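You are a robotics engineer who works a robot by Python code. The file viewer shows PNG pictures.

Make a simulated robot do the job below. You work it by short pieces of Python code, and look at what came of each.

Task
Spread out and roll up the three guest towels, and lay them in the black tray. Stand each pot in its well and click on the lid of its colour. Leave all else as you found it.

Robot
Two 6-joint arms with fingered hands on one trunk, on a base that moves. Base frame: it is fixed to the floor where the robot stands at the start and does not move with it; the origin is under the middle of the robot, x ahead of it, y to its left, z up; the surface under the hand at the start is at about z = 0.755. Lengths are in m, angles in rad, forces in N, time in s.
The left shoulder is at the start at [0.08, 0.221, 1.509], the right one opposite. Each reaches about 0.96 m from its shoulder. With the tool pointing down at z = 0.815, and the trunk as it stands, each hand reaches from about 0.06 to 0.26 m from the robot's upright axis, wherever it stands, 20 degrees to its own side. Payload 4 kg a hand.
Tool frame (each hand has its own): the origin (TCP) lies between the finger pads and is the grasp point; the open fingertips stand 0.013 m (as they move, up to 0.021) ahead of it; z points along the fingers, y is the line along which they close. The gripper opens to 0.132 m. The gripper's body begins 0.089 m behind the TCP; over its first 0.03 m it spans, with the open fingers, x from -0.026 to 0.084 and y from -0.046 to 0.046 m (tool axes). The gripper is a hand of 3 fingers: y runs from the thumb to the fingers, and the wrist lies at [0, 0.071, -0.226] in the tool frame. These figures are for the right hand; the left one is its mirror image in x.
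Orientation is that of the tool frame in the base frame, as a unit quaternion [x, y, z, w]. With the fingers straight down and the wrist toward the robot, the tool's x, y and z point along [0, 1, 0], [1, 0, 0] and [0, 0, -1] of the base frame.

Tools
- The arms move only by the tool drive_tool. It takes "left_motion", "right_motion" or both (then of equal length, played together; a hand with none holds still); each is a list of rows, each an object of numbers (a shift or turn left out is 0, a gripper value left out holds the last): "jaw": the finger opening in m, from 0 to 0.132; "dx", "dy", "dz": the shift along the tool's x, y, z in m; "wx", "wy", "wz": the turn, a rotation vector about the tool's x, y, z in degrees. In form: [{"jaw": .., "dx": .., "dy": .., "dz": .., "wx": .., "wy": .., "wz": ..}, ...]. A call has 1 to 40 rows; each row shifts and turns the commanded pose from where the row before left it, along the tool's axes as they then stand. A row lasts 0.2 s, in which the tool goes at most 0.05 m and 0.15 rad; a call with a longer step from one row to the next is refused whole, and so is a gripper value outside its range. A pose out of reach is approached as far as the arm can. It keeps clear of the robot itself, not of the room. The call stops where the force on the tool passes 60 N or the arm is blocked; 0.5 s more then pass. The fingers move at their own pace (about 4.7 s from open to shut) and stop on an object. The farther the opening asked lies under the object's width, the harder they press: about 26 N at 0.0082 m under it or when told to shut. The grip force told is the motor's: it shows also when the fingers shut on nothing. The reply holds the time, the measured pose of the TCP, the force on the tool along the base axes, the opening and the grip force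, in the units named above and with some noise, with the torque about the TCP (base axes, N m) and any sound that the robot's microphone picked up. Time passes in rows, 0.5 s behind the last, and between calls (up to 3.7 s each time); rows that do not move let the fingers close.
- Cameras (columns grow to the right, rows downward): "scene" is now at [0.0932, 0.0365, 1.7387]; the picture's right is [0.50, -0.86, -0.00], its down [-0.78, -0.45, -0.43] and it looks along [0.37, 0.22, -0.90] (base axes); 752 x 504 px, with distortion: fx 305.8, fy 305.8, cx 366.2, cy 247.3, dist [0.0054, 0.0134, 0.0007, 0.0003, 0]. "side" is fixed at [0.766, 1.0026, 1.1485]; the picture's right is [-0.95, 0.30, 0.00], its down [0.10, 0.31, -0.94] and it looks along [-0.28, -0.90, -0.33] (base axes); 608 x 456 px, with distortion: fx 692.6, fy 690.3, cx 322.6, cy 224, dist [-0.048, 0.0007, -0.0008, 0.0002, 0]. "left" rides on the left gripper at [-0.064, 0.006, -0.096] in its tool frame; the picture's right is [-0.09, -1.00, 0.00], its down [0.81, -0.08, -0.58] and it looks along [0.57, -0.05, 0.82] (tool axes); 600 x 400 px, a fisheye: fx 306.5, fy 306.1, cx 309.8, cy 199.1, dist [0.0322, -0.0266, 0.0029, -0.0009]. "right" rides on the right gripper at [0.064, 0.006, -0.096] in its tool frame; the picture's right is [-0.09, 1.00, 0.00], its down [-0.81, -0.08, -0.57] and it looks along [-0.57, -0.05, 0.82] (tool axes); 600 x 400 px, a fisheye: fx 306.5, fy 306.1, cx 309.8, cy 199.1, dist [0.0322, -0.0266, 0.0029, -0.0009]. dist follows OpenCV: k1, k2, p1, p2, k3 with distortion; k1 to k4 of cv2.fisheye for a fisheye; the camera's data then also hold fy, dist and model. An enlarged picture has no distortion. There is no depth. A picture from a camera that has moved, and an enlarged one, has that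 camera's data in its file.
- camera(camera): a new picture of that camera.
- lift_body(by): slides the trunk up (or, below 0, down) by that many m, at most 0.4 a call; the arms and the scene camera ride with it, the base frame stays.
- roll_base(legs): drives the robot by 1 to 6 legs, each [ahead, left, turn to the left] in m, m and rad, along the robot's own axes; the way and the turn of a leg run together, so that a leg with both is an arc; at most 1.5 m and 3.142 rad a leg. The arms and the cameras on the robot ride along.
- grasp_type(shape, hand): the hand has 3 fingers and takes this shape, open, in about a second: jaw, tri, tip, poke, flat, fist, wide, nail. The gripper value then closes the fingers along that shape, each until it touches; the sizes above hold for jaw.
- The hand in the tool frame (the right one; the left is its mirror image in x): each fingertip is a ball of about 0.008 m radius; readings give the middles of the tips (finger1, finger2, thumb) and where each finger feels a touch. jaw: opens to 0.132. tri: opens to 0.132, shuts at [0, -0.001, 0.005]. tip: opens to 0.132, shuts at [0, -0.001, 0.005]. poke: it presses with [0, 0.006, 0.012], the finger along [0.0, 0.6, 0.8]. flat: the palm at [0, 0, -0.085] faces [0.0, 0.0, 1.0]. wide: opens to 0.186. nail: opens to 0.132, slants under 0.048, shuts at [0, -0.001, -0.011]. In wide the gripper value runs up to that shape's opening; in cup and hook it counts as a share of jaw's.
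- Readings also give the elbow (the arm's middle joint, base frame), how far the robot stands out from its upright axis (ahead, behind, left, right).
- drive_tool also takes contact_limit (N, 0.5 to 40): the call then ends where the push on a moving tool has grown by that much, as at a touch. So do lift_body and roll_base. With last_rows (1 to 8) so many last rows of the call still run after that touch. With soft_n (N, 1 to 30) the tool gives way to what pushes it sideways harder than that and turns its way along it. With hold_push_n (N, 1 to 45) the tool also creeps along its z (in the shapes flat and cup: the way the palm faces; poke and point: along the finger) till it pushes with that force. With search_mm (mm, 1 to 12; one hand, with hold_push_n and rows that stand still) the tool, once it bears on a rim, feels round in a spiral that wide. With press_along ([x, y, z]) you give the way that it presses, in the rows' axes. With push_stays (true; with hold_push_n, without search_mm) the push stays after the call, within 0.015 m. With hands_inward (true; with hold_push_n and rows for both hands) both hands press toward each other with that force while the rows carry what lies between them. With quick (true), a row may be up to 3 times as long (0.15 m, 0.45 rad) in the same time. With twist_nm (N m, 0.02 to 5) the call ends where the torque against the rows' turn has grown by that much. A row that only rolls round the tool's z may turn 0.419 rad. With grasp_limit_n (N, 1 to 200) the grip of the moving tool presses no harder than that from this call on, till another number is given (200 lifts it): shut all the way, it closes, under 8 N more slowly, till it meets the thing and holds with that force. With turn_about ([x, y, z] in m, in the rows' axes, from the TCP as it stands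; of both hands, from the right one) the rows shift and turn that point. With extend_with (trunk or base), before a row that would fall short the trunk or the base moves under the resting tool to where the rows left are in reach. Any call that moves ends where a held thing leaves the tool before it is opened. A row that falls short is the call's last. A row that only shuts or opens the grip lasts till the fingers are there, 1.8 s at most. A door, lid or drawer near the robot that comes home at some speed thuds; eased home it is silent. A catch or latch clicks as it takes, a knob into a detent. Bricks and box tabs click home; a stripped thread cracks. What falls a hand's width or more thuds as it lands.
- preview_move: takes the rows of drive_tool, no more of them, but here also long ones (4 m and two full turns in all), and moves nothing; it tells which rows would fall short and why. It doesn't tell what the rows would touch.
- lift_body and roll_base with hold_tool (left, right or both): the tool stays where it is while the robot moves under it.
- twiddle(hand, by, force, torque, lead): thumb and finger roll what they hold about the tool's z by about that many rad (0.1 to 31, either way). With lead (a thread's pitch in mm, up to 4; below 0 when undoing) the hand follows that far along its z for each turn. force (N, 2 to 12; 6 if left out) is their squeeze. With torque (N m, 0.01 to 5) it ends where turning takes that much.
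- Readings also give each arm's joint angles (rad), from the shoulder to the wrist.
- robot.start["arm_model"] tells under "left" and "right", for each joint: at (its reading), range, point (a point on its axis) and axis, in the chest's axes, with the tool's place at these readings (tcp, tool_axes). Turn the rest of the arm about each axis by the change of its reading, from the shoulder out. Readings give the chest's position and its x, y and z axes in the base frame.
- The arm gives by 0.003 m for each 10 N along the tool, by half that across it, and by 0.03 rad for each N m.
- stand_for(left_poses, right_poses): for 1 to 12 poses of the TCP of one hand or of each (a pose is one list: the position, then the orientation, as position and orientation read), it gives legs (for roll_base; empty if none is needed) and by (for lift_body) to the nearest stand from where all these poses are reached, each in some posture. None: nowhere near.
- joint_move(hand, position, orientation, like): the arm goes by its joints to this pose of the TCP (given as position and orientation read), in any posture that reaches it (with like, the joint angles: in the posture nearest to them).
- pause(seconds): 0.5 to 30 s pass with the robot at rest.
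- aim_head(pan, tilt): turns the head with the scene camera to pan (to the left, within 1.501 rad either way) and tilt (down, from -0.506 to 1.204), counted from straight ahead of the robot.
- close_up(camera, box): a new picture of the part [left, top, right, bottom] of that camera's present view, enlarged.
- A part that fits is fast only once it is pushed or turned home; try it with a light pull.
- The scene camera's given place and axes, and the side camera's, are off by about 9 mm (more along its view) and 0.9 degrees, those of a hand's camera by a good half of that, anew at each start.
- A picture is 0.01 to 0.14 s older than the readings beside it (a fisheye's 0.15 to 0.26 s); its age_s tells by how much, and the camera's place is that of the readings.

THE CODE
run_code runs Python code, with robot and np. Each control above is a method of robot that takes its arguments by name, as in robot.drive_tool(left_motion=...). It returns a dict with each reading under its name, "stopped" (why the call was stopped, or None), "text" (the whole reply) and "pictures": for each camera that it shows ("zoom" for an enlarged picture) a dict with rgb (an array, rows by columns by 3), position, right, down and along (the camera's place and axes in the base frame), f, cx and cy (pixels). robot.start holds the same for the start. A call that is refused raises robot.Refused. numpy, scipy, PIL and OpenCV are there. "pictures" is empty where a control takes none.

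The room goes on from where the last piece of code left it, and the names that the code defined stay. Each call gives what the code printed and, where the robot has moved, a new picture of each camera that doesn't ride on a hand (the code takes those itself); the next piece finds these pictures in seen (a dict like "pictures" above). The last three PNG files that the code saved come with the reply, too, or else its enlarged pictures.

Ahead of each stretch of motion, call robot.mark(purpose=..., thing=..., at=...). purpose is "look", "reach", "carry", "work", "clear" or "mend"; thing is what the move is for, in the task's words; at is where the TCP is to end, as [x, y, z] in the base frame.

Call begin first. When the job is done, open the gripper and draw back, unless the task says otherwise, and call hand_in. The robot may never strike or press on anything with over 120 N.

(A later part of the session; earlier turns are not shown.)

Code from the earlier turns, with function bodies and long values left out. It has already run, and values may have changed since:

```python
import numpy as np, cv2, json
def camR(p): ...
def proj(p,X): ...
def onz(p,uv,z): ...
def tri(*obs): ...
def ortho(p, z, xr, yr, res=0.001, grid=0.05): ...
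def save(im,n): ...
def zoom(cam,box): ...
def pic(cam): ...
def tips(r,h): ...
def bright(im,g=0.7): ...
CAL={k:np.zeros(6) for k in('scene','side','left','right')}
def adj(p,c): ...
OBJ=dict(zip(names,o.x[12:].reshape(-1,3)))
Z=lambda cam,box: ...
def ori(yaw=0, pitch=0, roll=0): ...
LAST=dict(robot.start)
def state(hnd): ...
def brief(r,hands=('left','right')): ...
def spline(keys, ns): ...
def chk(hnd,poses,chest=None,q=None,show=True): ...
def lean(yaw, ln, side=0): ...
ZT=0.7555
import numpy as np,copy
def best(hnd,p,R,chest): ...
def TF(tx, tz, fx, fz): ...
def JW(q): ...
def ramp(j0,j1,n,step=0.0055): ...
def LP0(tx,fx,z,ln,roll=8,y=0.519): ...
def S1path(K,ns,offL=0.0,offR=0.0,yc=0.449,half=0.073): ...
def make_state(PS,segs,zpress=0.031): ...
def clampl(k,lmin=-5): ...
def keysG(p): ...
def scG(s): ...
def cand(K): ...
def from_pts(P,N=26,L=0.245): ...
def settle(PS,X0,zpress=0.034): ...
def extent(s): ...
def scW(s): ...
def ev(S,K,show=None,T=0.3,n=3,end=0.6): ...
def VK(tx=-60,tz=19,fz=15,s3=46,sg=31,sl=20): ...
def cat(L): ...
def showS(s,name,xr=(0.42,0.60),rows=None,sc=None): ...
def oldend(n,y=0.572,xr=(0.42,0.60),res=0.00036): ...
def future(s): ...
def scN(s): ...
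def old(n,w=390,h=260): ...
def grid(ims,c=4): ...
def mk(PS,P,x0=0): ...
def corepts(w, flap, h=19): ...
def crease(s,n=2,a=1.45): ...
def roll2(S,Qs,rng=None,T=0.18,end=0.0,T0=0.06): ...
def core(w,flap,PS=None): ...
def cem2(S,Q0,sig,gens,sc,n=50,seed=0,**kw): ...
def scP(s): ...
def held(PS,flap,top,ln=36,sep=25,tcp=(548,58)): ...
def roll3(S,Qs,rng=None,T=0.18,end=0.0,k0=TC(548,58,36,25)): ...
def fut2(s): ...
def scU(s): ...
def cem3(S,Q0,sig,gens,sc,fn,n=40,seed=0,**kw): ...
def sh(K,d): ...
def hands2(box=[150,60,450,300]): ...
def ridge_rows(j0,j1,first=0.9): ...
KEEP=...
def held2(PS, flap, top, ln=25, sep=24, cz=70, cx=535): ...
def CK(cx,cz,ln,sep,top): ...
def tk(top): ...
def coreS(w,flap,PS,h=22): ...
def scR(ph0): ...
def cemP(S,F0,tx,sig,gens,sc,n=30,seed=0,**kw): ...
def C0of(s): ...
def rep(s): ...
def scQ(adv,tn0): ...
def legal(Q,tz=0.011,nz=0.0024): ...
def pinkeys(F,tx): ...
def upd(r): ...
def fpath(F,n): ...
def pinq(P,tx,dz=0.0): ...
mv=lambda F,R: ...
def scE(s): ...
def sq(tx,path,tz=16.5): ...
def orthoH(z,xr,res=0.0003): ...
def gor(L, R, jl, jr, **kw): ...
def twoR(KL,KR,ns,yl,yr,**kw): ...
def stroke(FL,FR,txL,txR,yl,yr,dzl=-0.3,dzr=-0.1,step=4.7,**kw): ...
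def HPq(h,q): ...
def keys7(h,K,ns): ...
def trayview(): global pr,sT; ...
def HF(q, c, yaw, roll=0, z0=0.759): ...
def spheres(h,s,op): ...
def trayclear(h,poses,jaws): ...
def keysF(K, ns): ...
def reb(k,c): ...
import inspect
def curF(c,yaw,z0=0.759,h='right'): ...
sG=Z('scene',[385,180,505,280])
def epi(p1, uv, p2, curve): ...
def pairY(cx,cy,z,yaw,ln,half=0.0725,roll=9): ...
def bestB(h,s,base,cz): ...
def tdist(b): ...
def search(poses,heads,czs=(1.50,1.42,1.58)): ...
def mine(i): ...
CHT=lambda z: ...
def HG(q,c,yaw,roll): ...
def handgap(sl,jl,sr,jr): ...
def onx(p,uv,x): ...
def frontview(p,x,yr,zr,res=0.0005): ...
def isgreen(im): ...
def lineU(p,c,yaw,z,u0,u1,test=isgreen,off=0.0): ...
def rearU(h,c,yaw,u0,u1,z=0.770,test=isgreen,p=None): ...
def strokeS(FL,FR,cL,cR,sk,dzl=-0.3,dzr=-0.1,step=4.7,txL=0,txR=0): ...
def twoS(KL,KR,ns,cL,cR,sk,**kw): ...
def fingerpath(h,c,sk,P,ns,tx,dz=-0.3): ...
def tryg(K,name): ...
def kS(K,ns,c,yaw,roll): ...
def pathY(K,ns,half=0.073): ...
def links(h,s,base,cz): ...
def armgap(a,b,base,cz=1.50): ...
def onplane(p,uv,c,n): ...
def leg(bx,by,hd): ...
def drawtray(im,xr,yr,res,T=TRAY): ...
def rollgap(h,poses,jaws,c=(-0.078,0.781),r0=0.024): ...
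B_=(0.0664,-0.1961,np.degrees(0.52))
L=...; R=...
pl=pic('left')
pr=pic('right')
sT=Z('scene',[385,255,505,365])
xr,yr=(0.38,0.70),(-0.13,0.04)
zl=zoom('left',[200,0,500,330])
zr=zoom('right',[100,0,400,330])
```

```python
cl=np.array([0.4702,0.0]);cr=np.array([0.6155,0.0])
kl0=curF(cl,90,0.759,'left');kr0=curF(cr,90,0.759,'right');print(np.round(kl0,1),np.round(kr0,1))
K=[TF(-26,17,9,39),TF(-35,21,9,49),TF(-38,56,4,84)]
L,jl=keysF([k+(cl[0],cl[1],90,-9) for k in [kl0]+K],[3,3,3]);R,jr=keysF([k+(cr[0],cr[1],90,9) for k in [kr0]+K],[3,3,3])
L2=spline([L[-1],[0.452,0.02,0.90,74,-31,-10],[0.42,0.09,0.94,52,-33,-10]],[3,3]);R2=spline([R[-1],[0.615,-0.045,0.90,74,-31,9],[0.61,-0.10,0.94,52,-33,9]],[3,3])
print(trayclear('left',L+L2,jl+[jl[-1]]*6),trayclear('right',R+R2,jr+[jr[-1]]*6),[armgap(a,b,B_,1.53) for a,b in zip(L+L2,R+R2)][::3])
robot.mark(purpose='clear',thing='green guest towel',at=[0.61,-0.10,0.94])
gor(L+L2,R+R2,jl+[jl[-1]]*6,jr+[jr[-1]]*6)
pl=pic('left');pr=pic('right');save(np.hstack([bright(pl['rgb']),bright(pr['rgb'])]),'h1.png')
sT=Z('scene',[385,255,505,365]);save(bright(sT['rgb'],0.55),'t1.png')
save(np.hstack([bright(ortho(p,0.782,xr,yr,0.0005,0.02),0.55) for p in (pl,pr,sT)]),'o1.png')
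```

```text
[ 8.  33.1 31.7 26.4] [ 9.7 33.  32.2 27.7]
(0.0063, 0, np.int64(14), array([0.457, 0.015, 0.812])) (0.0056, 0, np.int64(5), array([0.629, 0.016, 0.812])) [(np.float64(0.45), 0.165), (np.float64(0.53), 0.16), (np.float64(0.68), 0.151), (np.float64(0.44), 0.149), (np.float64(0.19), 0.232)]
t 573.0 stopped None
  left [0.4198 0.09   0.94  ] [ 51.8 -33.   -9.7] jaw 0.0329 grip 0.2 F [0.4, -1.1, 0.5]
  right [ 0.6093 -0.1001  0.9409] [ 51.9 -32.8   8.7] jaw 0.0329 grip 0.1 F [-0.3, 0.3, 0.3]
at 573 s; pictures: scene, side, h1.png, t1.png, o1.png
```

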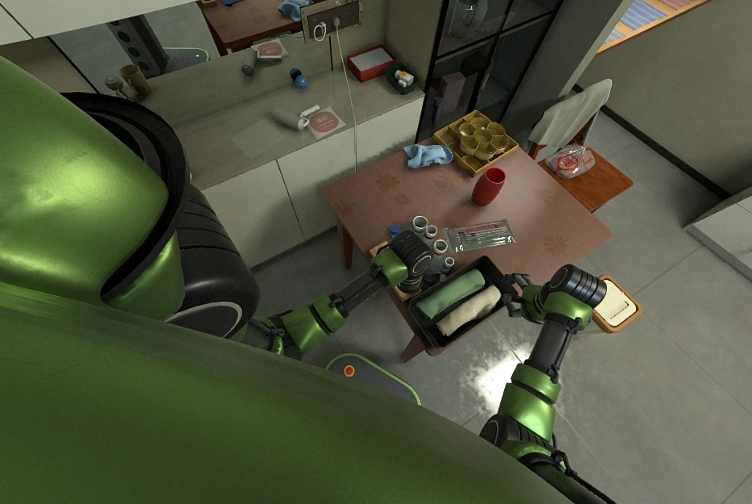

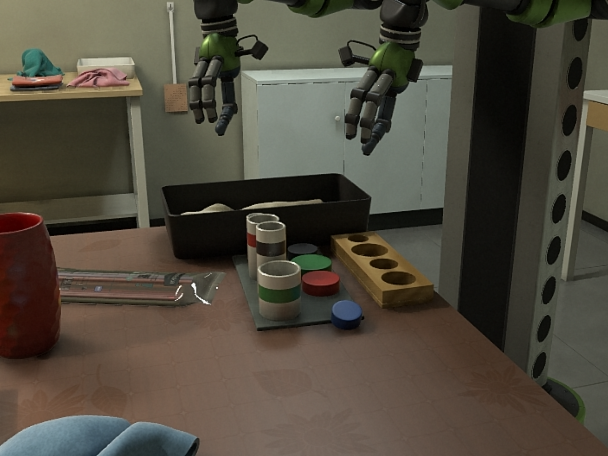

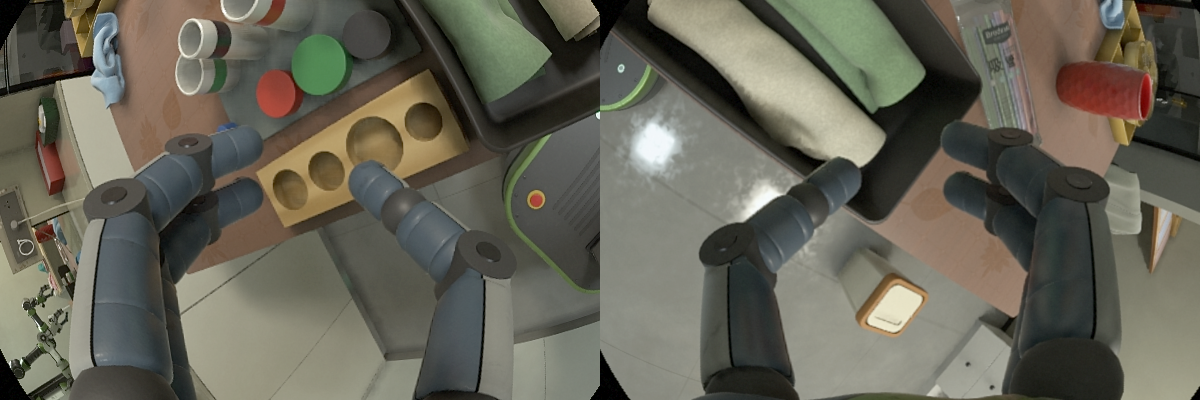

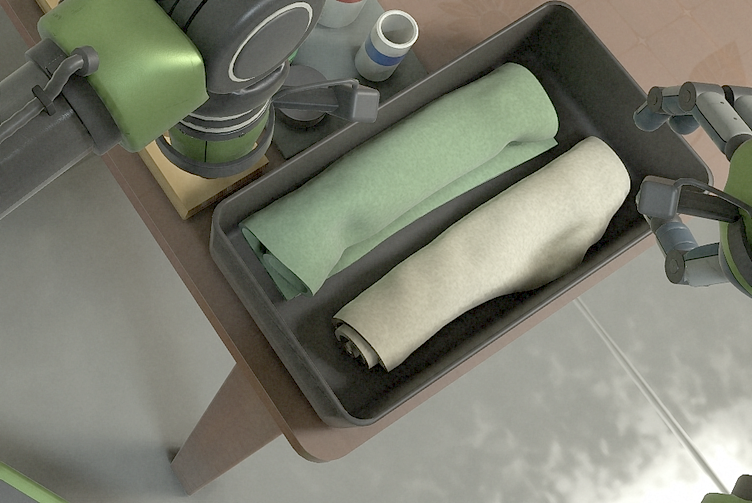

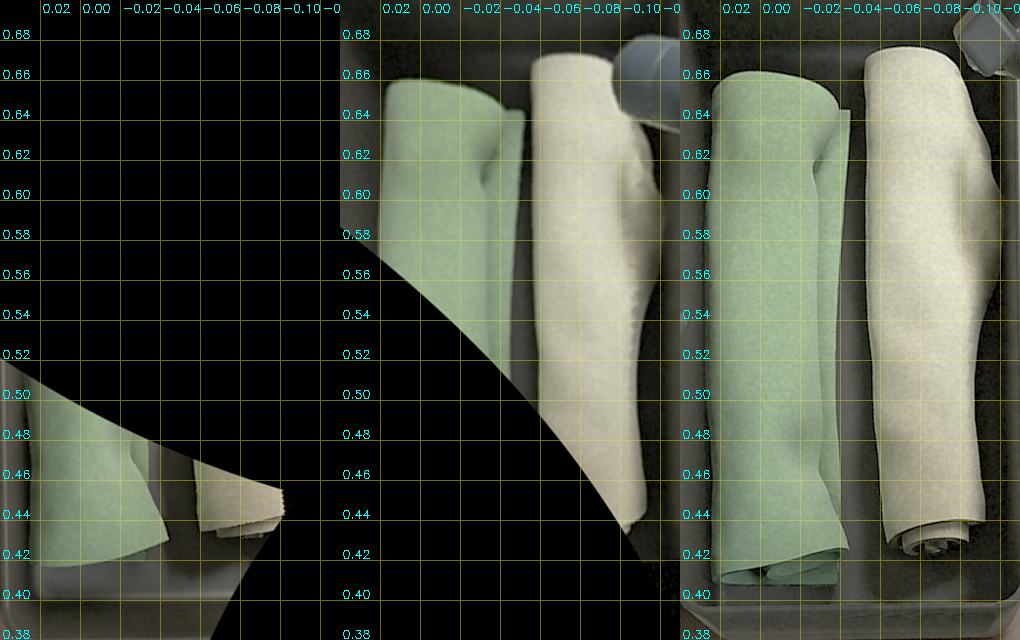

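```python
z1=Z('scene',[405,302,455,352]);save(bright(z1['rgb'],0.5),'t1.png')
z2=zoom('left',[440,0,600,130]);save(bright(z2['rgb'],0.5),'h1.png')
```

```text
at 573 s; pictures: t1.png, h1.png
```

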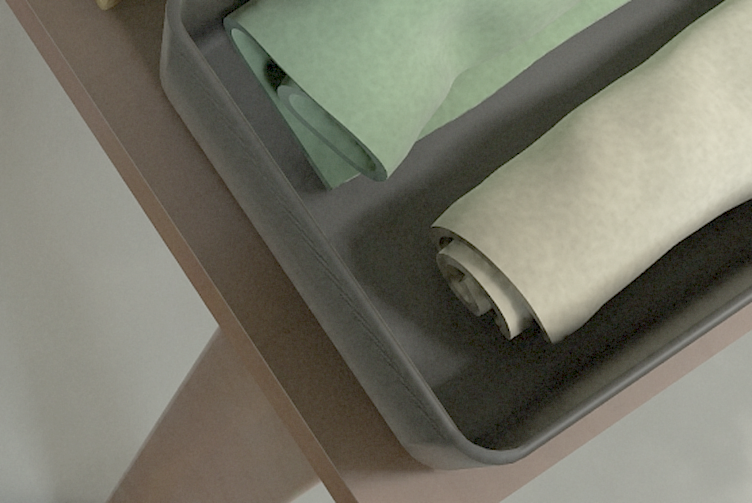

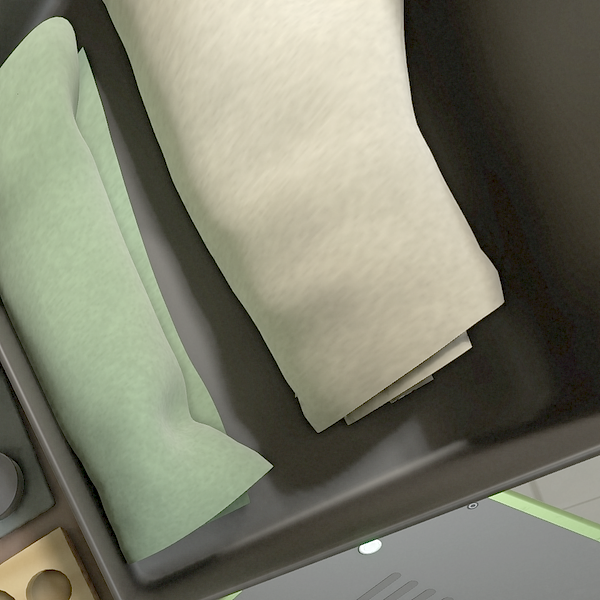

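```python
KEEP['tray2']=sT
sU=Z('scene',[392,130,464,182]);save(bright(sU['rgb'],0.6),'g1.png')
dU=Z('side',[0,400,210,456]);save(bright(dU['rgb'],0.6),'g2.png')
for cz in(1.40,1.38,1.36,1.34):
    print(cz,[round(best('left',[0.795,0.595,0.773],ori(90,0,-r_),CHT(cz))[0],2) for r_ in(5,10,15,20)],[round(best('left',[0.79,0.60,0.83],ori(90,0,-r_),CHT(cz))[0],2) for r_ in(10,20)],
      [round(best('right',[x_,0.36,0.86],ori(0,-l_,9),CHT(cz))[0],2) for x_ in(0.55,0.62) for l_ in(30,40)])
print(ori(90,0,-10))
```

```text
1.4 [-9, -9, -9, np.float64(0.53)] [np.float64(0.6), np.float64(0.64)] [np.float64(0.05), np.float64(0.23), np.float64(0.08), np.float64(0.25)]
1.38 [-9, -9, np.float64(0.52), np.float64(0.68)] [np.float64(0.54), np.float64(0.6)] [np.float64(-0.0), np.float64(0.17), np.float64(0.03), np.float64(0.19)]
1.36 [-9, np.float64(0.46), np.float64(0.66), np.float64(0.7)] [np.float64(0.48), np.float64(0.55)] [np.float64(-0.06), np.float64(0.12), np.float64(-0.03), np.float64(0.14)]
1.34 [np.float64(0.3), np.float64(0.61), np.float64(0.62), np.float64(0.65)] [np.float64(0.43), np.float64(0.51)] [np.float64(-0.11), np.float64(0.06), np.float64(-0.08), np.float64(0.08)]
[[-0.9848  0.      0.1736]
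 [ 0.      1.     -0.    ]
 [-0.1736  0.     -0.9848]]
at 573 s; pictures: g1.png, g2.png
```

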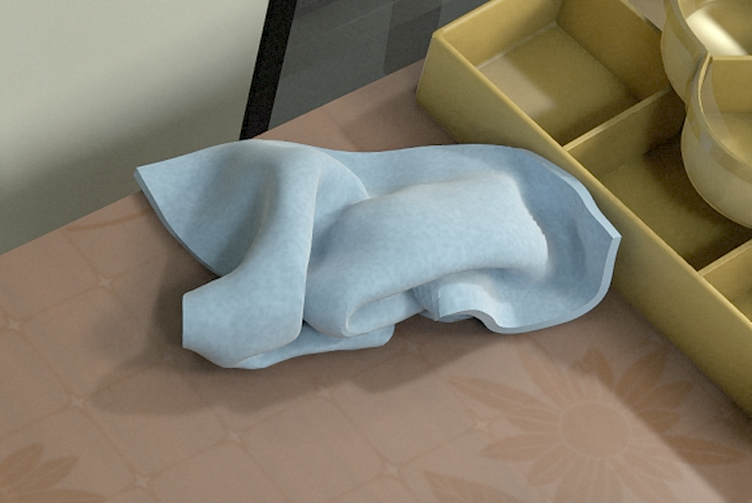

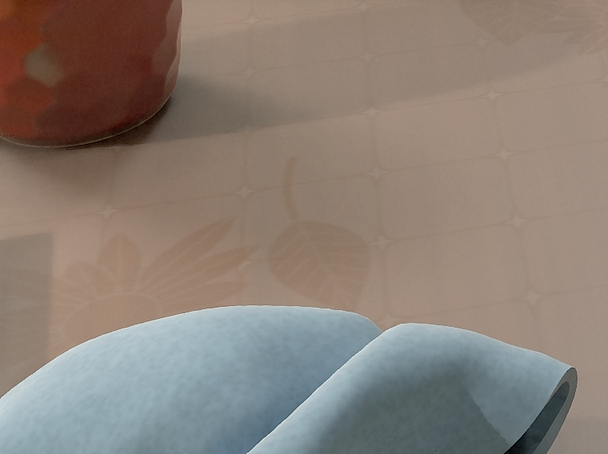

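```python
print(tri((sG,(108,135)),(sU,(139,167))),tri((sG,(389,66)),(sU,(620,236))))
pq=[(139,167),(145,190),(165,222),(195,255),(222,275)]
for uv in[(125,149),(150,163),(175,173)]:print('PQ',epi(sG,uv,sU,pq))
ps=[(139,167),(170,158),(205,148),(240,141),(280,140)]
for uv in[(120,120),(135,103),(150,90)]:print('PS',epi(sG,uv,sU,ps))
print(tri((sG,(210,234)),(sU,(184,346))),tri((sG,(198,205)),(sU,(184,293))))
print(onz(sG,[(100,168),(60,225),(190,50)],ZT),onz(sU,[(60,226),(200,163),(400,70)],ZT))
```

```text
(array([0.7596, 0.6126, 0.7718]), [0.003153322839584242, 0.003153322839584368]) (array([0.8926, 0.4543, 0.8059]), [0.0034936141289084984, 0.0034936141289084064])
PQ (array([0.7389, 0.5901, 0.8012]), 0.0027, array([139., 167.]))
PQ (array([0.7148, 0.5623, 0.8383]), 0.0019, array([139., 167.]))
PQ (array([0.6951, 0.5385, 0.8708]), 0.0033, array([139., 167.]))
PS (array([0.7843, 0.613 , 0.7642]), 0.0, array([188., 153.]))
PS (array([0.8057, 0.6109, 0.7609]), 0.0001, array([230., 143.]))
PS (array([0.8256, 0.6076, 0.7553]), 0.0, array([269., 140.]))
(array([0.7116, 0.5088, 0.7878]), [0.0035278115502028716, 0.0035278115502030494]) (array([0.7208, 0.5247, 0.7997]), [0.004033373089465441, 0.004033373089465345])
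[[0.7447 0.6084 0.7555]
 [0.687  0.6112 0.7555]
 [0.8741 0.5975 0.7555]] [[0.7169 0.6123 0.7555]
 [0.7911 0.6118 0.7555]
 [0.9015 0.6125 0.7555]]
at 573 s; pictures: none, as the robot has not moved
```

```python
robot.mark(purpose='reach',thing='blue guest towel',at=[0.785,0.605,0.83])
lg=leg(0.07,0.36,0);print(lg)
r=upd(robot.roll_base(legs=[lg]));brief(r);print(r['robot x, y, heading'],r['chest position'])
L=spline([state('left'),np.r_[0.66,0.53,0.975,lean(55,26,6)],[0.783,0.605,0.995,90,0,-15]],[5,5])
R=spline([state('right'),[0.61,0.27,0.985,10,-40,9],[0.62,0.355,1.015,0,-43,9]],[5,5])
chk('left',L);chk('right',R)
sU2=Z('scene',[385,175,505,275]);save(bright(ortho(sU2,0.762,(0.65,0.97),(0.40,0.66),0.0004,0.02)),'o1.png')
sP_=Z('scene',[430,270,545,395]);im=bright(ortho(sP_,0.781,(0.36,0.64),(0.02,0.32),0.0005,0.02))
for k in('rFL','rNL','rFR','rNR','w1','w3'):cv2.circle(im,(int((0.32-OBJ[k][1])/0.0005),int((0.64-OBJ[k][0])/0.0005)),2,(255,0,0),-1)
save(im,'t1.png')
```

```text
[0.14755488659311314, 0.5430939683049901, -0.518]
t 576.4 stopped None
  left [0.5187 0.4272 0.9405] [ 21.8 -33.1  -9.6] jaw 0.0329 grip 0.1 F [-0.4, -0.9, 0.8]
  right [0.5875 0.168  0.9411] [ 22.  -32.8   8.9] jaw 0.0329 grip 0.1 F [-0.2, 0.4, 0.6]
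[0.0689, 0.3568, -0.007] [0.0705, 0.3548, 1.5307]
left margin,row,joint (np.float64(0.21), 2, 4) max step 0.17 end q [ 0.17  0.6   0.98  0.73 -1.5   1.28]
right margin,row,joint (np.float64(0.14), 0, 4) max step 0.11 end q [-0.47  0.11  1.75  0.09 -1.77  0.38]
at 576 s; pictures: scene, side, o1.png, t1.png
```

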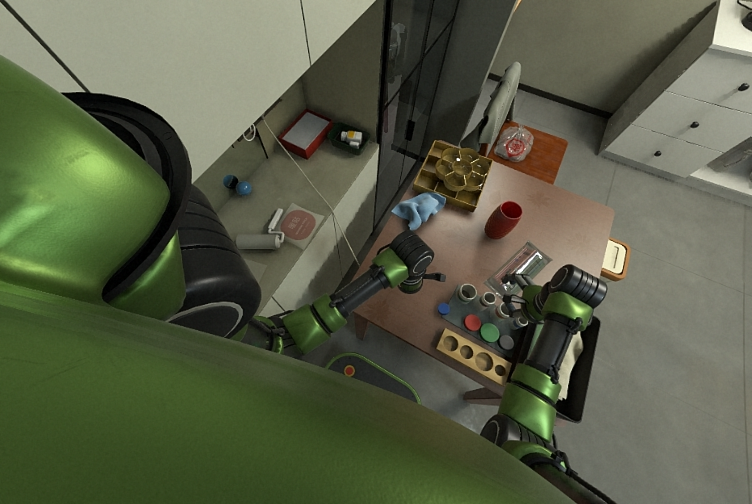

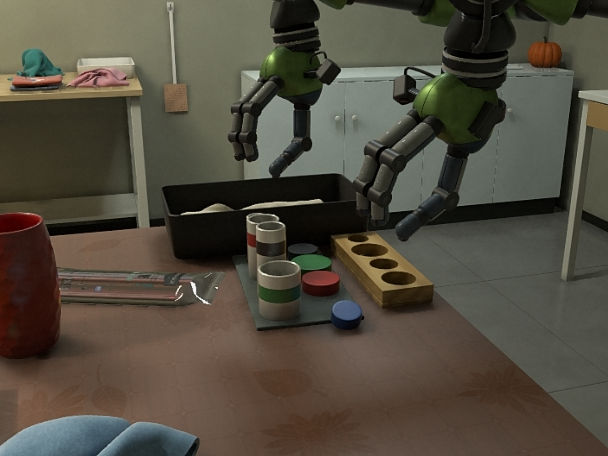

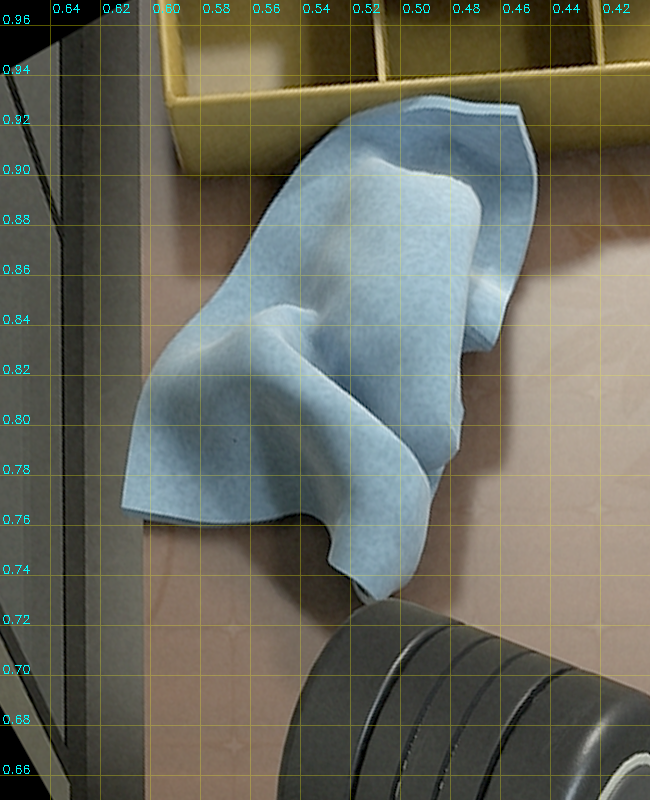

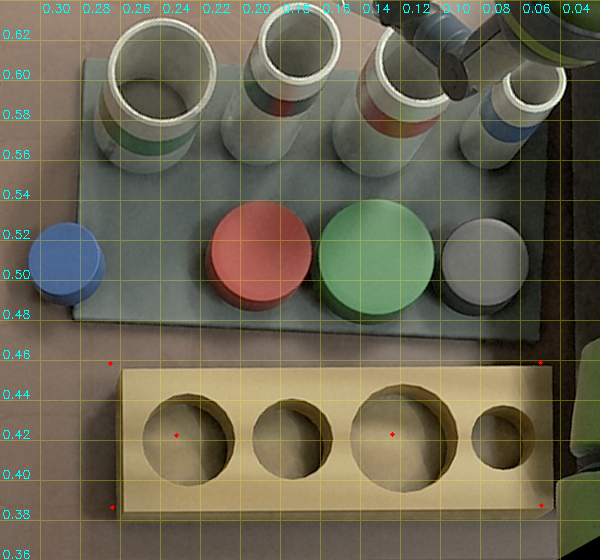

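```python
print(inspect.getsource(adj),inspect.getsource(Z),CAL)
L=spline([state('left'),np.r_[0.66,0.53,0.975,lean(55,26,6)],[0.780,0.602,0.995,90,0,-15]],[5,5])
gor(L,R,0.046,0.04)
r=upd(robot.lift_body(by=-0.165));brief(r);print(r['chest position'])
pl=pic('left');save(bright(pl['rgb']),'h0.png');zl=zoom('left',[150,40,450,340]);save(bright(zl['rgb']),'h1.png')
```

```text
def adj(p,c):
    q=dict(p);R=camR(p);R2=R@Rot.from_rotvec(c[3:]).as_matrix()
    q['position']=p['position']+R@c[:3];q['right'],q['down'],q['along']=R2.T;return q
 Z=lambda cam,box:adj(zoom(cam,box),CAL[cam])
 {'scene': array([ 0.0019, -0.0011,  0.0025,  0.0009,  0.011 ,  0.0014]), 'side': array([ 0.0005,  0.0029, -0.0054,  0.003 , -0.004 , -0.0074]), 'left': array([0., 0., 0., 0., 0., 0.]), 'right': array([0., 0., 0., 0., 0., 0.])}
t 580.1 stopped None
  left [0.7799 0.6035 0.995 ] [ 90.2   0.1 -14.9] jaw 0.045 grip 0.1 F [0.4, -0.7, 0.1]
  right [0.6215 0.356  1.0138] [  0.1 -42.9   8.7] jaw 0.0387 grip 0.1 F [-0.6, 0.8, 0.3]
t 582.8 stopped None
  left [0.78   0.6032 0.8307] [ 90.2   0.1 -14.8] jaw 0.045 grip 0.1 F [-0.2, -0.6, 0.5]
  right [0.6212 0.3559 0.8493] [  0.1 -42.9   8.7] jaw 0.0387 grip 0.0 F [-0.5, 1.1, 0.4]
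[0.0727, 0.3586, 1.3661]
at 583 s; pictures: scene, side, h0.png, h1.png
```

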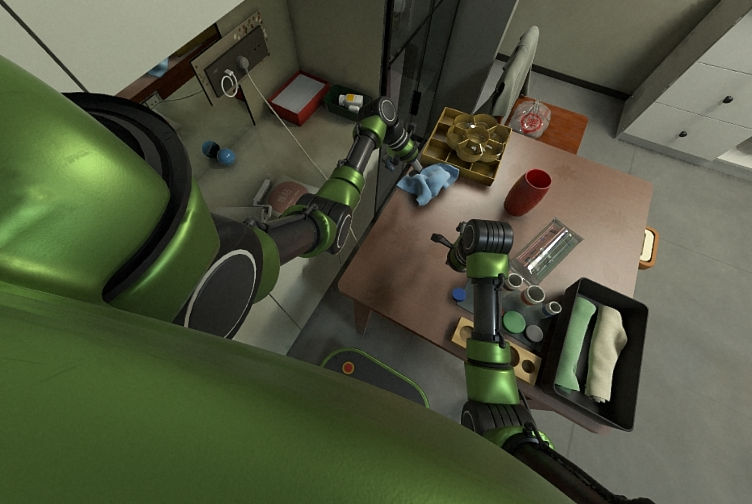

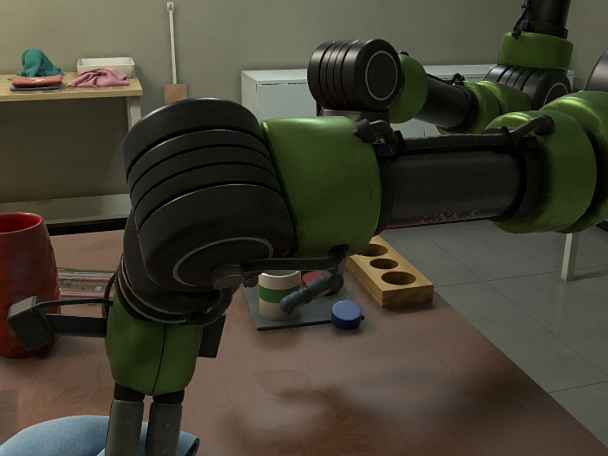

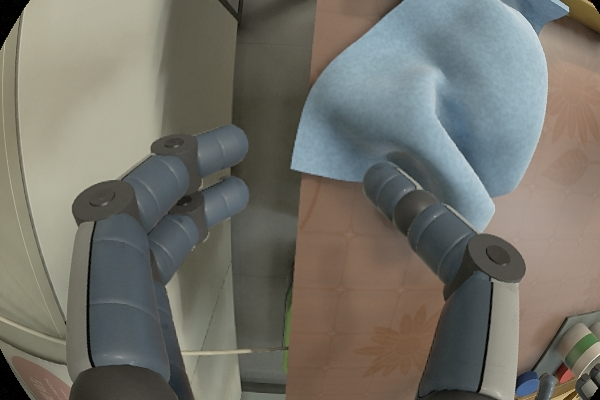

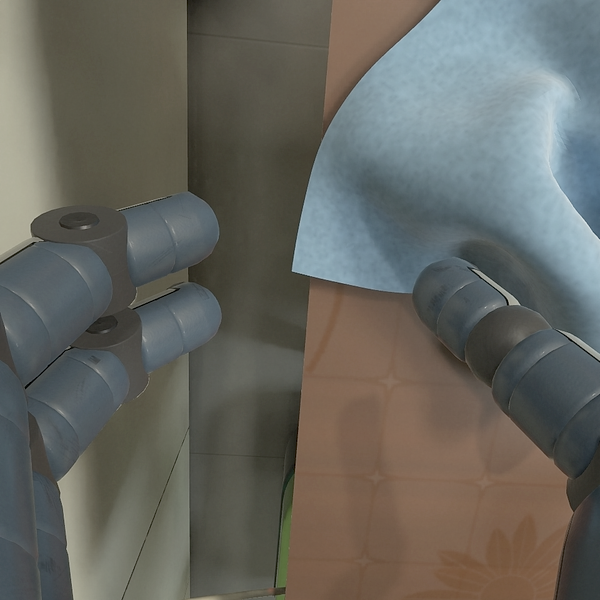

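```python
def px(p,x,y,z=0.762):return tuple(proj(p,np.array([x,y,z])))
print(tri((zl,(292,272)),(sU2,px(sU2,0.7668,0.6115))))
ed=[(292,272),(298,235),(305,195),(315,158),(330,127),(352,95),(380,62),(412,30),(440,0)]
for x_,y_ in[(0.780,0.6102),(0.795,0.608),(0.81,0.6045),(0.825,0.598)]:print(epi(sU2,px(sU2,x_,y_),zl,ed))
print(onz(zl,[(330,0),(322,135),(308,280),(290,570)],ZT))
```

```text
(array([0.7689, 0.6113, 0.7588]), [0.000959120354590199, 0.0009591203545903267])
(array([0.7783, 0.6096, 0.7648]), 0.0001, array([295., 251.]))
(array([0.7952, 0.6081, 0.7617]), 0.0, array([304., 201.]))
(array([0.8109, 0.6049, 0.7606]), 0.0001, array([317., 154.]))
(array([0.8252, 0.5981, 0.7617]), 0.0001, array([342., 110.]))
[[0.8566 0.6048 0.7555]
 [0.8169 0.6037 0.7555]
 [0.7657 0.6042 0.7555]
 [0.6246 0.6009 0.7555]]
at 583 s; pictures: none, as the robot has not moved
```

```python
cP=np.array([0.791,0.576]);k=TF(-24,14.5,24,16.3)
a=HG(k,cP,90,-11);L=spline([state('left'),a+np.array([0,0.006,0.024,0,0,0]),a],[3,3]);chk('left',L);print(a,JW(k))
robot.mark(purpose='work',thing='blue guest towel',at=[float(v) for v in a[:3]])
gor(L,None,ramp(0.045,JW(k),6),None)
rows=[{'dz':0.0}]*3
for j in(0.027,0.022,0.017,0.013):rows+=[{'jaw':j,'wx':-0.2},{'dz':0.0}]
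r=upd(robot.drive_tool(left_motion=rows,hold_push_n=6,grasp_limit_n=14));brief(r,['left']);print(tips(LAST,'left'))
zl=zoom('left',[150,40,450,340]);save(bright(zl['rgb']),'h1.png')
```

```text
left margin,row,joint (np.float64(0.54), 0, 4) max step 0.14 end q [ 0.1   0.72  0.62  0.7  -1.31  1.22]
[  0.791    0.5758   0.7754  90.      -2.1476 -11.    ] 0.03153373814310104
t 584.5 stopped None
  left [0.7916 0.5758 0.7749] [ 90.1  -2.2 -11.3] jaw 0.0325 grip 0.0 F [0.1, -0.2, 0.7]
t 587.4 stopped None
  left [0.7932 0.5763 0.7714] [ 90.1  -2.9 -11.5] jaw 0.0112 grip 0.9 F [-1.0, 0.8, 7.0]
[[0.8051 0.5876 0.7703]
 [0.7821 0.5858 0.767 ]
 [0.7932 0.5638 0.7682]]
at 588 s; pictures: scene, side, h1.png
```

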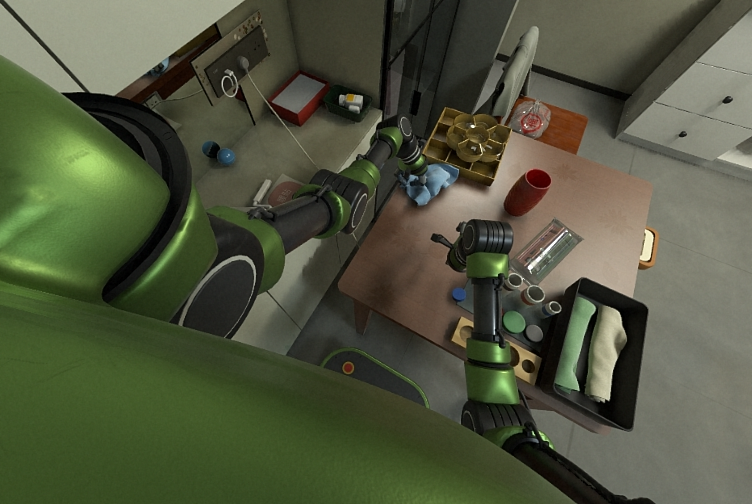

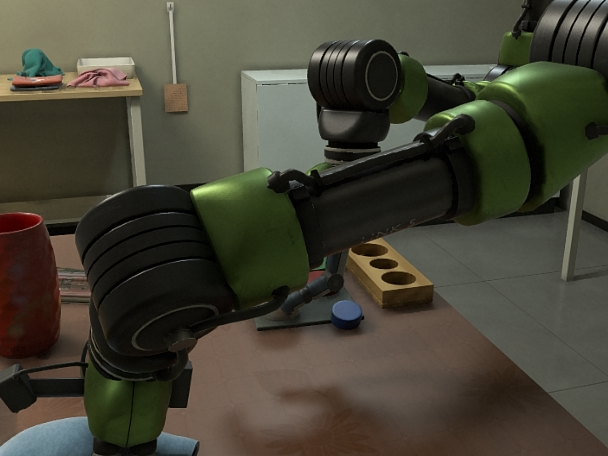

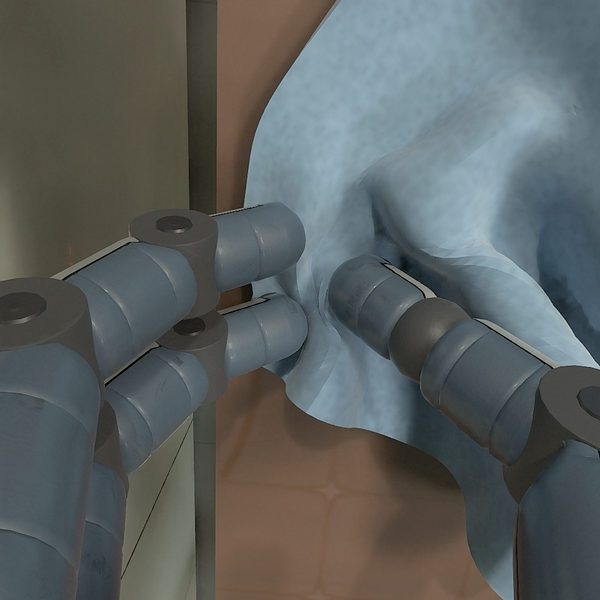

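```python
rows=[{'jaw':0.005},{'dz':0.0},{'jaw':0.0},{'dz':0.0},{'dz':0.0}]
r=upd(robot.drive_tool(left_motion=rows,hold_push_n=6,grasp_limit_n=14));brief(r,['left'])
robot.mark(purpose='work',thing='blue guest towel',at=[0.46,0.55,0.80])
L=spline([state('left'),[0.785,0.577,0.79,90,-3,-12],[0.755,0.58,0.81,90,-3,-13]],[2,2])
gor(L,None,None,None)
zl=zoom('left',[150,0,500,340]);save(bright(zl['rgb']),'h1.png')
```

```text
t 589.2 stopped None
  left [0.7932 0.5763 0.7718] [ 90.1  -3.  -11.4] jaw 0.0047 grip 13.7 F [-1.0, 0.7, 6.7]
t 590.6 stopped None
  left [0.7537 0.5796 0.8069] [ 90.1  -3.  -12.6] jaw 0.0043 grip 14.3 F [0.0, -0.6, 0.6]
at 591 s; pictures: scene, side, h1.png
```

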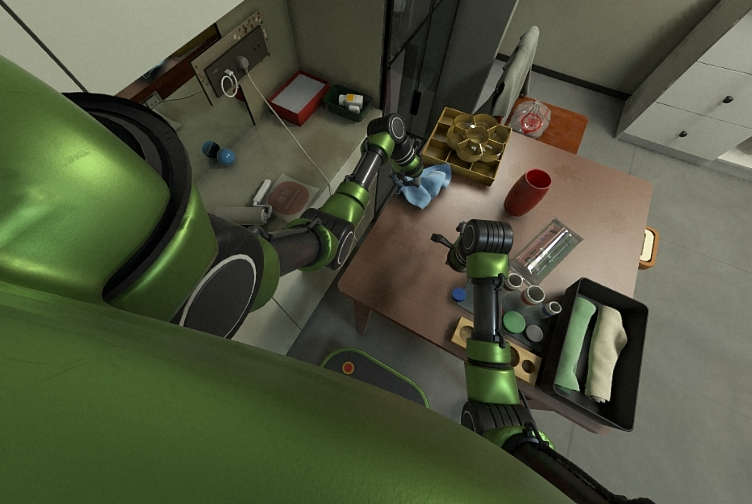

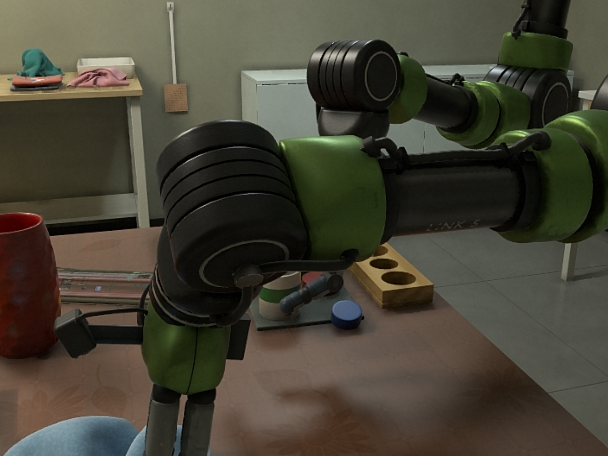

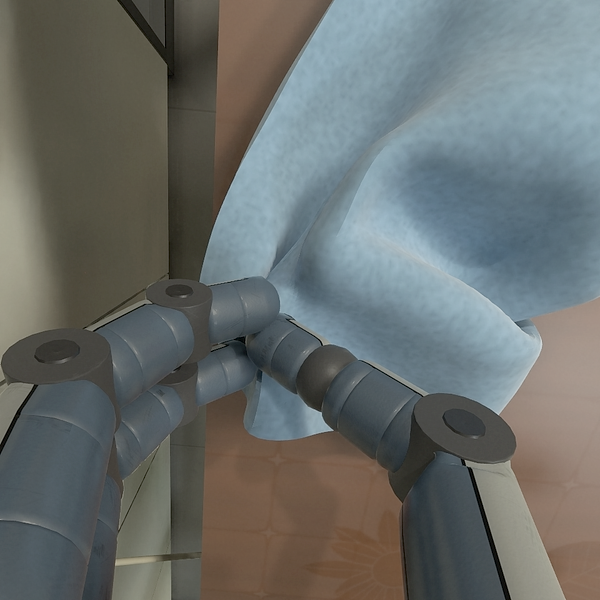

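```python
CHT=lambda z:np.array([0.0727,0.3586,z])
for cz in(1.366,1.44,1.50):
    print(cz,[[round(best('left',[x_,0.56,0.80],ori(90,-3,-r_),CHT(cz))[0],2) for r_ in(10,20,30)] for x_ in(0.62,0.54,0.46)],
      [round(best('right',[0.66,0.47,0.775],ori(*lean(y_,l_,-8)),CHT(cz))[0],2) for y_ in(-90,-45,0) for l_ in(5,15)])
```

```text
1.366 [[np.float64(0.37), np.float64(0.5), np.float64(0.65)], [np.float64(0.33), np.float64(0.48), np.float64(0.61)], [np.float64(0.32), np.float64(0.47), np.float64(0.46)]] [np.float64(0.88), np.float64(1.0), np.float64(0.48), np.float64(0.54), -9, np.float64(0.29)]
1.44 [[np.float64(0.54), np.float64(0.67), np.float64(0.81)], [np.float64(0.5), np.float64(0.64), np.float64(0.79)], [np.float64(0.49), np.float64(0.64), np.float64(0.69)]] [np.float64(0.56), np.float64(0.8), -9, np.float64(0.42), -9, -9]
1.5 [[np.float64(0.69), np.float64(0.81), np.float64(0.94)], [np.float64(0.64), np.float64(0.78), np.float64(0.91)], [np.float64(0.63), np.float64(0.77), np.float64(0.75)]] [-9, -9, -9, -9, -9, -9]
at 591 s; pictures: none, as the robot has not moved
```

```python
L=spline([state('left'),[0.62,0.572,0.805,90,-3,-13],[0.47,0.558,0.795,90,-3,-14]],[5,6])
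gor(L,None,None,None)
pl=pic('left');pr=pic('right');save(np.hstack([bright(pl['rgb']),bright(pr['rgb'])]),'h1.png')
sU3=Z('scene',[345,190,480,320]);save(bright(ortho(sU3,0.765,(0.40,0.80),(0.32,0.66),0.0005,0.02)),'o1.png')
dU3=Z('side',[130,290,500,456]);save(bright(dU3['rgb']),'e1.png')
```

```text
t 594.1 stopped None
  left [0.4701 0.559  0.794 ] [ 89.8  -3.  -14. ] jaw 0.0043 grip 13.6 F [0.5, -0.6, 0.9]
at 595 s; pictures: scene, side, h1.png, o1.png, e1.png
```

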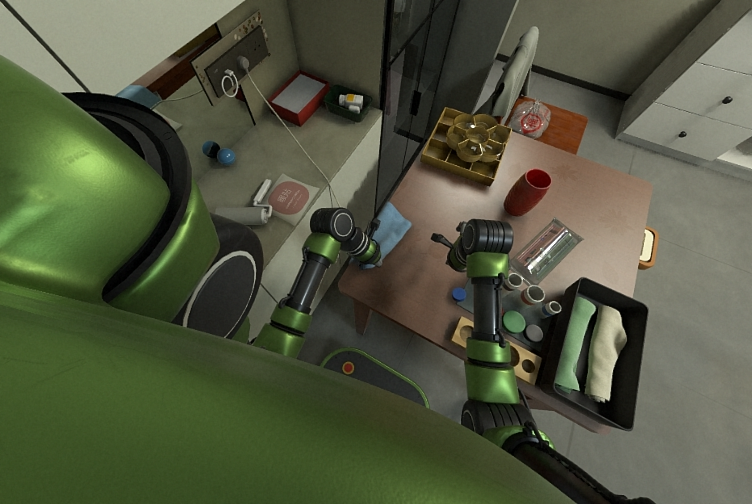

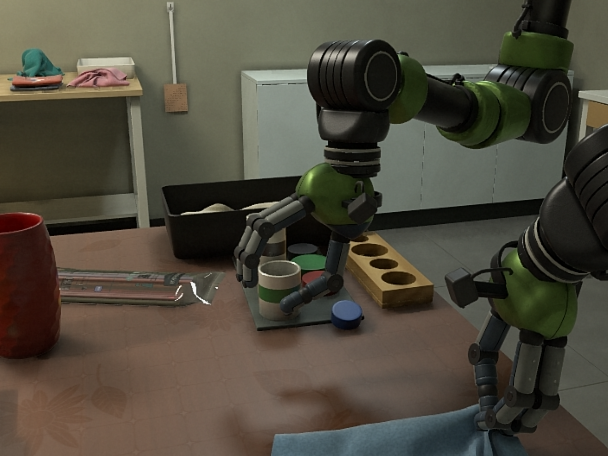

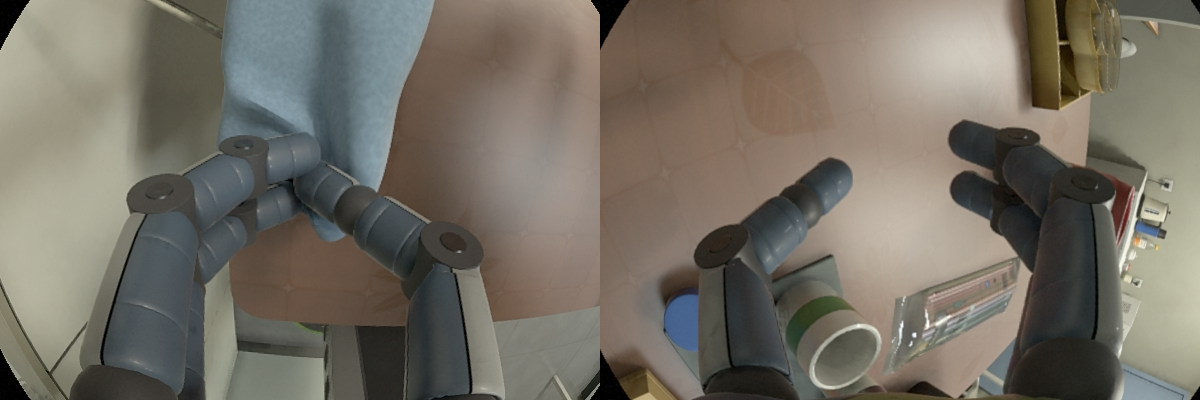

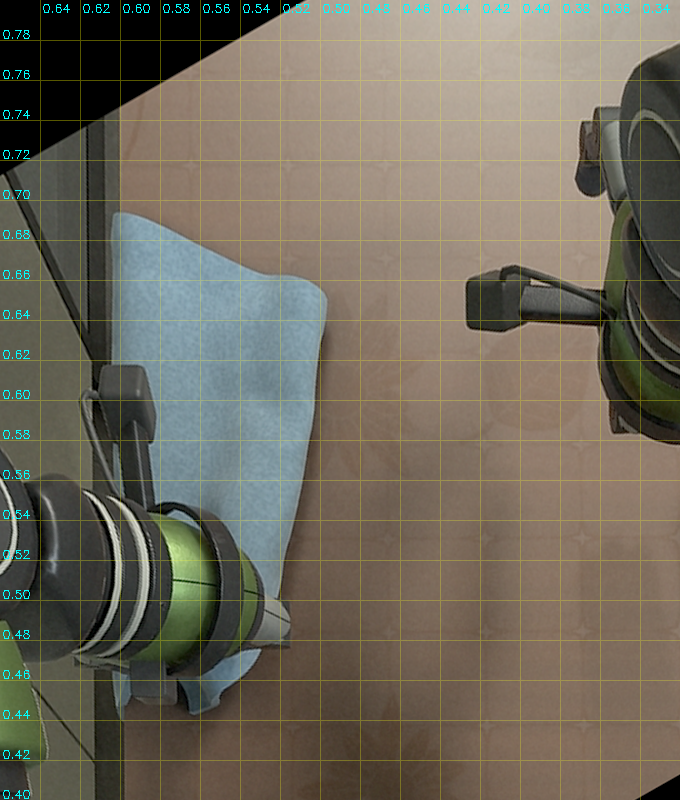

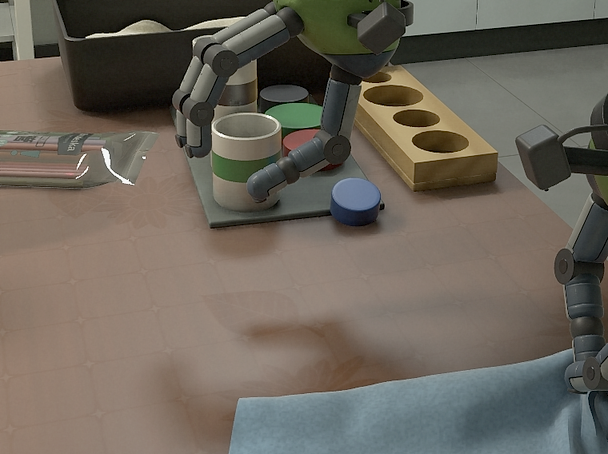

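```python
s4=Z('scene',[372,198,422,248]);d4=Z('side',[255,405,355,456])
save(bright(s4['rgb']),'g1.png');save(bright(d4['rgb']),'g2.png')
zl=zoom('left',[180,0,480,200]);save(bright(zl['rgb']),'h1.png')
```

```text
at 595 s; pictures: g1.png, g2.png, h1.png
```

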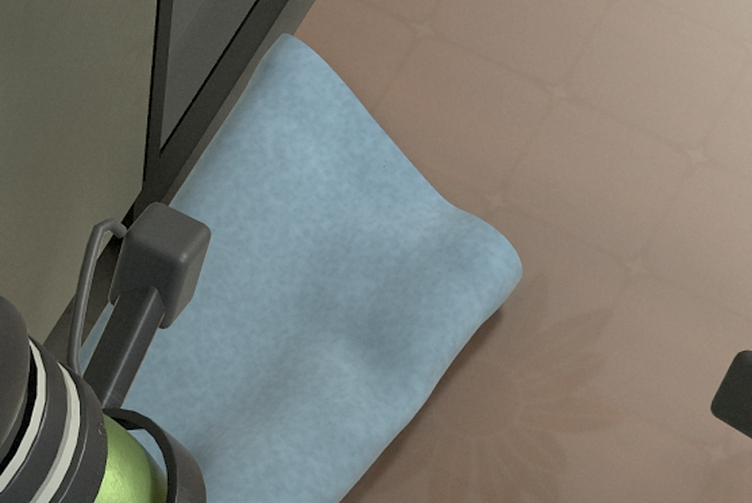

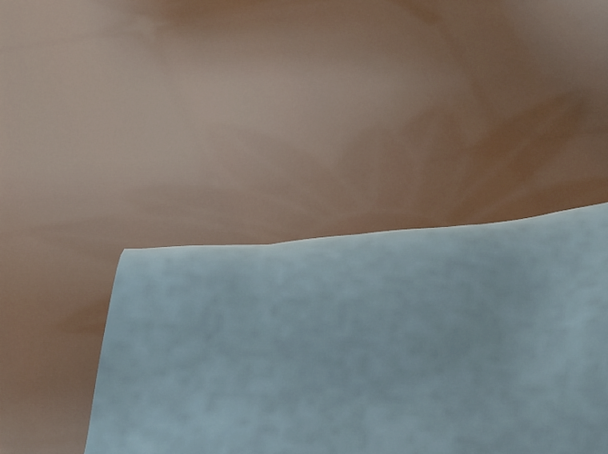

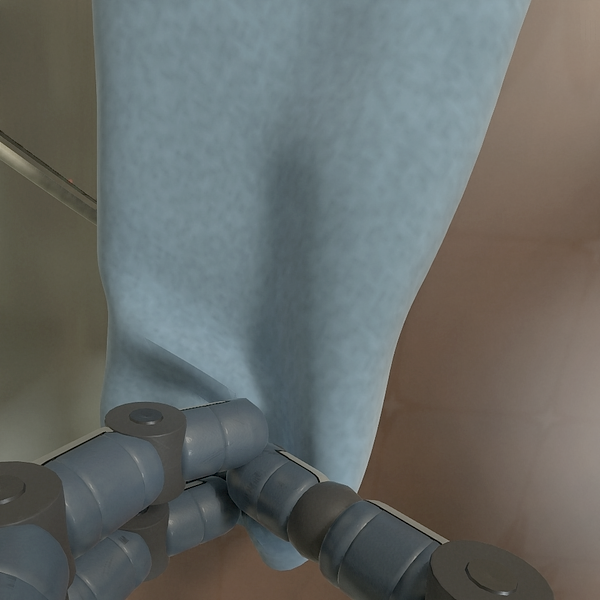

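```python
DR=np.array([-0.002,-0.005,0])
CAL['side0']=CAL['side'].copy();CAL['side']=CAL['side0'].copy();CAL['side'][:3]+=camR(pic('side')).T@DR
d4=Z('side',[255,405,355,456])
far=[(287,35),(330,65),(370,115),(410,160),(450,203),(480,218),(505,237),(520,260),(521,278),(505,300)]
for uv in[(122,250),(113,300),(103,350),(94,400),(86,450)]:print(uv,epi(d4,uv,s4,far))
for uv in[(122,250),(270,244),(450,227),(600,203)]:
    print([np.round(onz(d4,uv,z_),3).tolist() for z_ in(0.76,0.77,0.78,0.79)])
print([np.round(onz(s4,[(521,270),(470,335),(410,420),(345,500)],z_),3).tolist() for z_ in(0.76,0.775)])
```

```text
(122, 250) (array([0.6538, 0.5053, 0.7763]), 0.0008, array([505., 237.]))
(113, 300) (array([0.6542, 0.4987, 0.7633]), 0.0, array([520., 266.]))
(103, 350) (array([0.6557, 0.4978, 0.7543]), 0.0, array([521., 278.]))
(94, 400) (array([0.6624, 0.5225, 0.7654]), 0.0, array([464., 210.]))
(86, 450) (array([0.6649, 0.5279, 0.7616]), 0.0001, array([451., 203.]))
[[0.649, 0.483, 0.76], [0.652, 0.496, 0.77], [0.655, 0.51, 0.78], [0.658, 0.523, 0.79]]
[[0.628, 0.488, 0.76], [0.631, 0.501, 0.77], [0.635, 0.515, 0.78], [0.638, 0.528, 0.79]]
[[0.6, 0.492, 0.76], [0.604, 0.505, 0.77], [0.609, 0.518, 0.78], [0.613, 0.531, 0.79]]
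[[0.576, 0.492, 0.76], [0.581, 0.506, 0.77], [0.586, 0.519, 0.78], [0.591, 0.532, 0.79]]
[[[0.655, 0.498, 0.76], [0.626, 0.502, 0.76], [0.591, 0.505, 0.76], [0.557, 0.509, 0.76]], [[0.646, 0.496, 0.775], [0.618, 0.5, 0.775], [0.583, 0.503, 0.775], [0.55, 0.507, 0.775]]]
at 595 s; pictures: 1227_zoom.png
```

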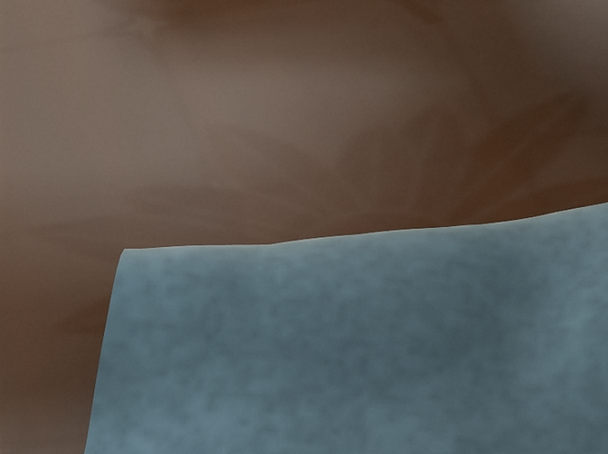

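```python
cT=np.array([0.627,0.517]);sl=state('left')
for yw in(80,70,60):
    for ro in(-6,-10,-14):
        a=HG(TF(-30,11.5,25,21),cT,yw,ro);b=HG(TF(-10,13,7,17),cT,yw,ro);c=a+np.array([0,-0.01,0.05,0,0,0])
        print(yw,ro,[round(best('right',s_[:3],ori(*s_[3:]),CHT(1.366))[0],2) for s_ in(c,a,b)],handgap(sl,0.004,a,0.04)[0],armgap(sl,a,(0.069,0.357,-0.4),1.366))
```

```text
80 -6 [np.float64(0.11), np.float64(0.33), np.float64(0.32)] 0.0315 (np.float64(0.35), 0.176)
80 -10 [np.float64(0.11), np.float64(0.3), np.float64(0.31)] 0.03 (np.float64(0.32), 0.162)
80 -14 [np.float64(0.12), np.float64(0.3), np.float64(0.31)] 0.0299 (np.float64(0.31), 0.148)
70 -6 [np.float64(0.06), np.float64(0.3), np.float64(0.29)] 0.0255 (-9, -9)
70 -10 [np.float64(0.06), np.float64(0.29), np.float64(0.28)] 0.024 (np.float64(0.32), 0.166)
70 -14 [np.float64(0.07), np.float64(0.28), np.float64(0.27)] 0.0241 (np.float64(0.3), 0.151)
60 -6 [np.float64(0.03), -9, np.float64(0.28)] 0.0235 (-9, -9)
60 -10 [np.float64(0.03), -9, np.float64(0.27)] 0.0225 (-9, -9)
60 -14 [np.float64(0.04), np.float64(0.27), np.float64(0.26)] 0.0231 (-9, -9)
at 595 s; pictures: none, as the robot has not moved
```

```python
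a=HG(TF(-30,11.5,25,21),cT,80,-8);hov=np.r_[a[0],a[1]-0.008,0.825,80,-19,-9]
R=spline([state('right'),[0.628,0.43,0.845,42,-37,-2],hov],[5,6]);chk('right',R);print(min(handgap(sl,0.004,s_,0.04)[0] for s_ in R))
robot.mark(purpose='reach',thing='blue guest towel',at=[float(v) for v in a[:3]])
gor(None,R,None,0.04)
pr=pic('right');save(bright(pr['rgb']),'h0.png');zr=zoom('right',[130,20,470,360]);save(bright(zr['rgb']),'h1.png')
```

```text
right margin,row,joint (np.float64(0.12), 6, 4) max step 0.12 end q [-0.7   0.57  1.07 -0.34 -1.84 -0.68]
0.0322
t 597.4 stopped None
  right [0.626  0.5065 0.8252] [ 80.2 -18.8  -9.4] jaw 0.0391 grip 0.1 F [-0.1, -0.1, 0.3]
at 597 s; pictures: scene, side, h0.png, h1.png
```

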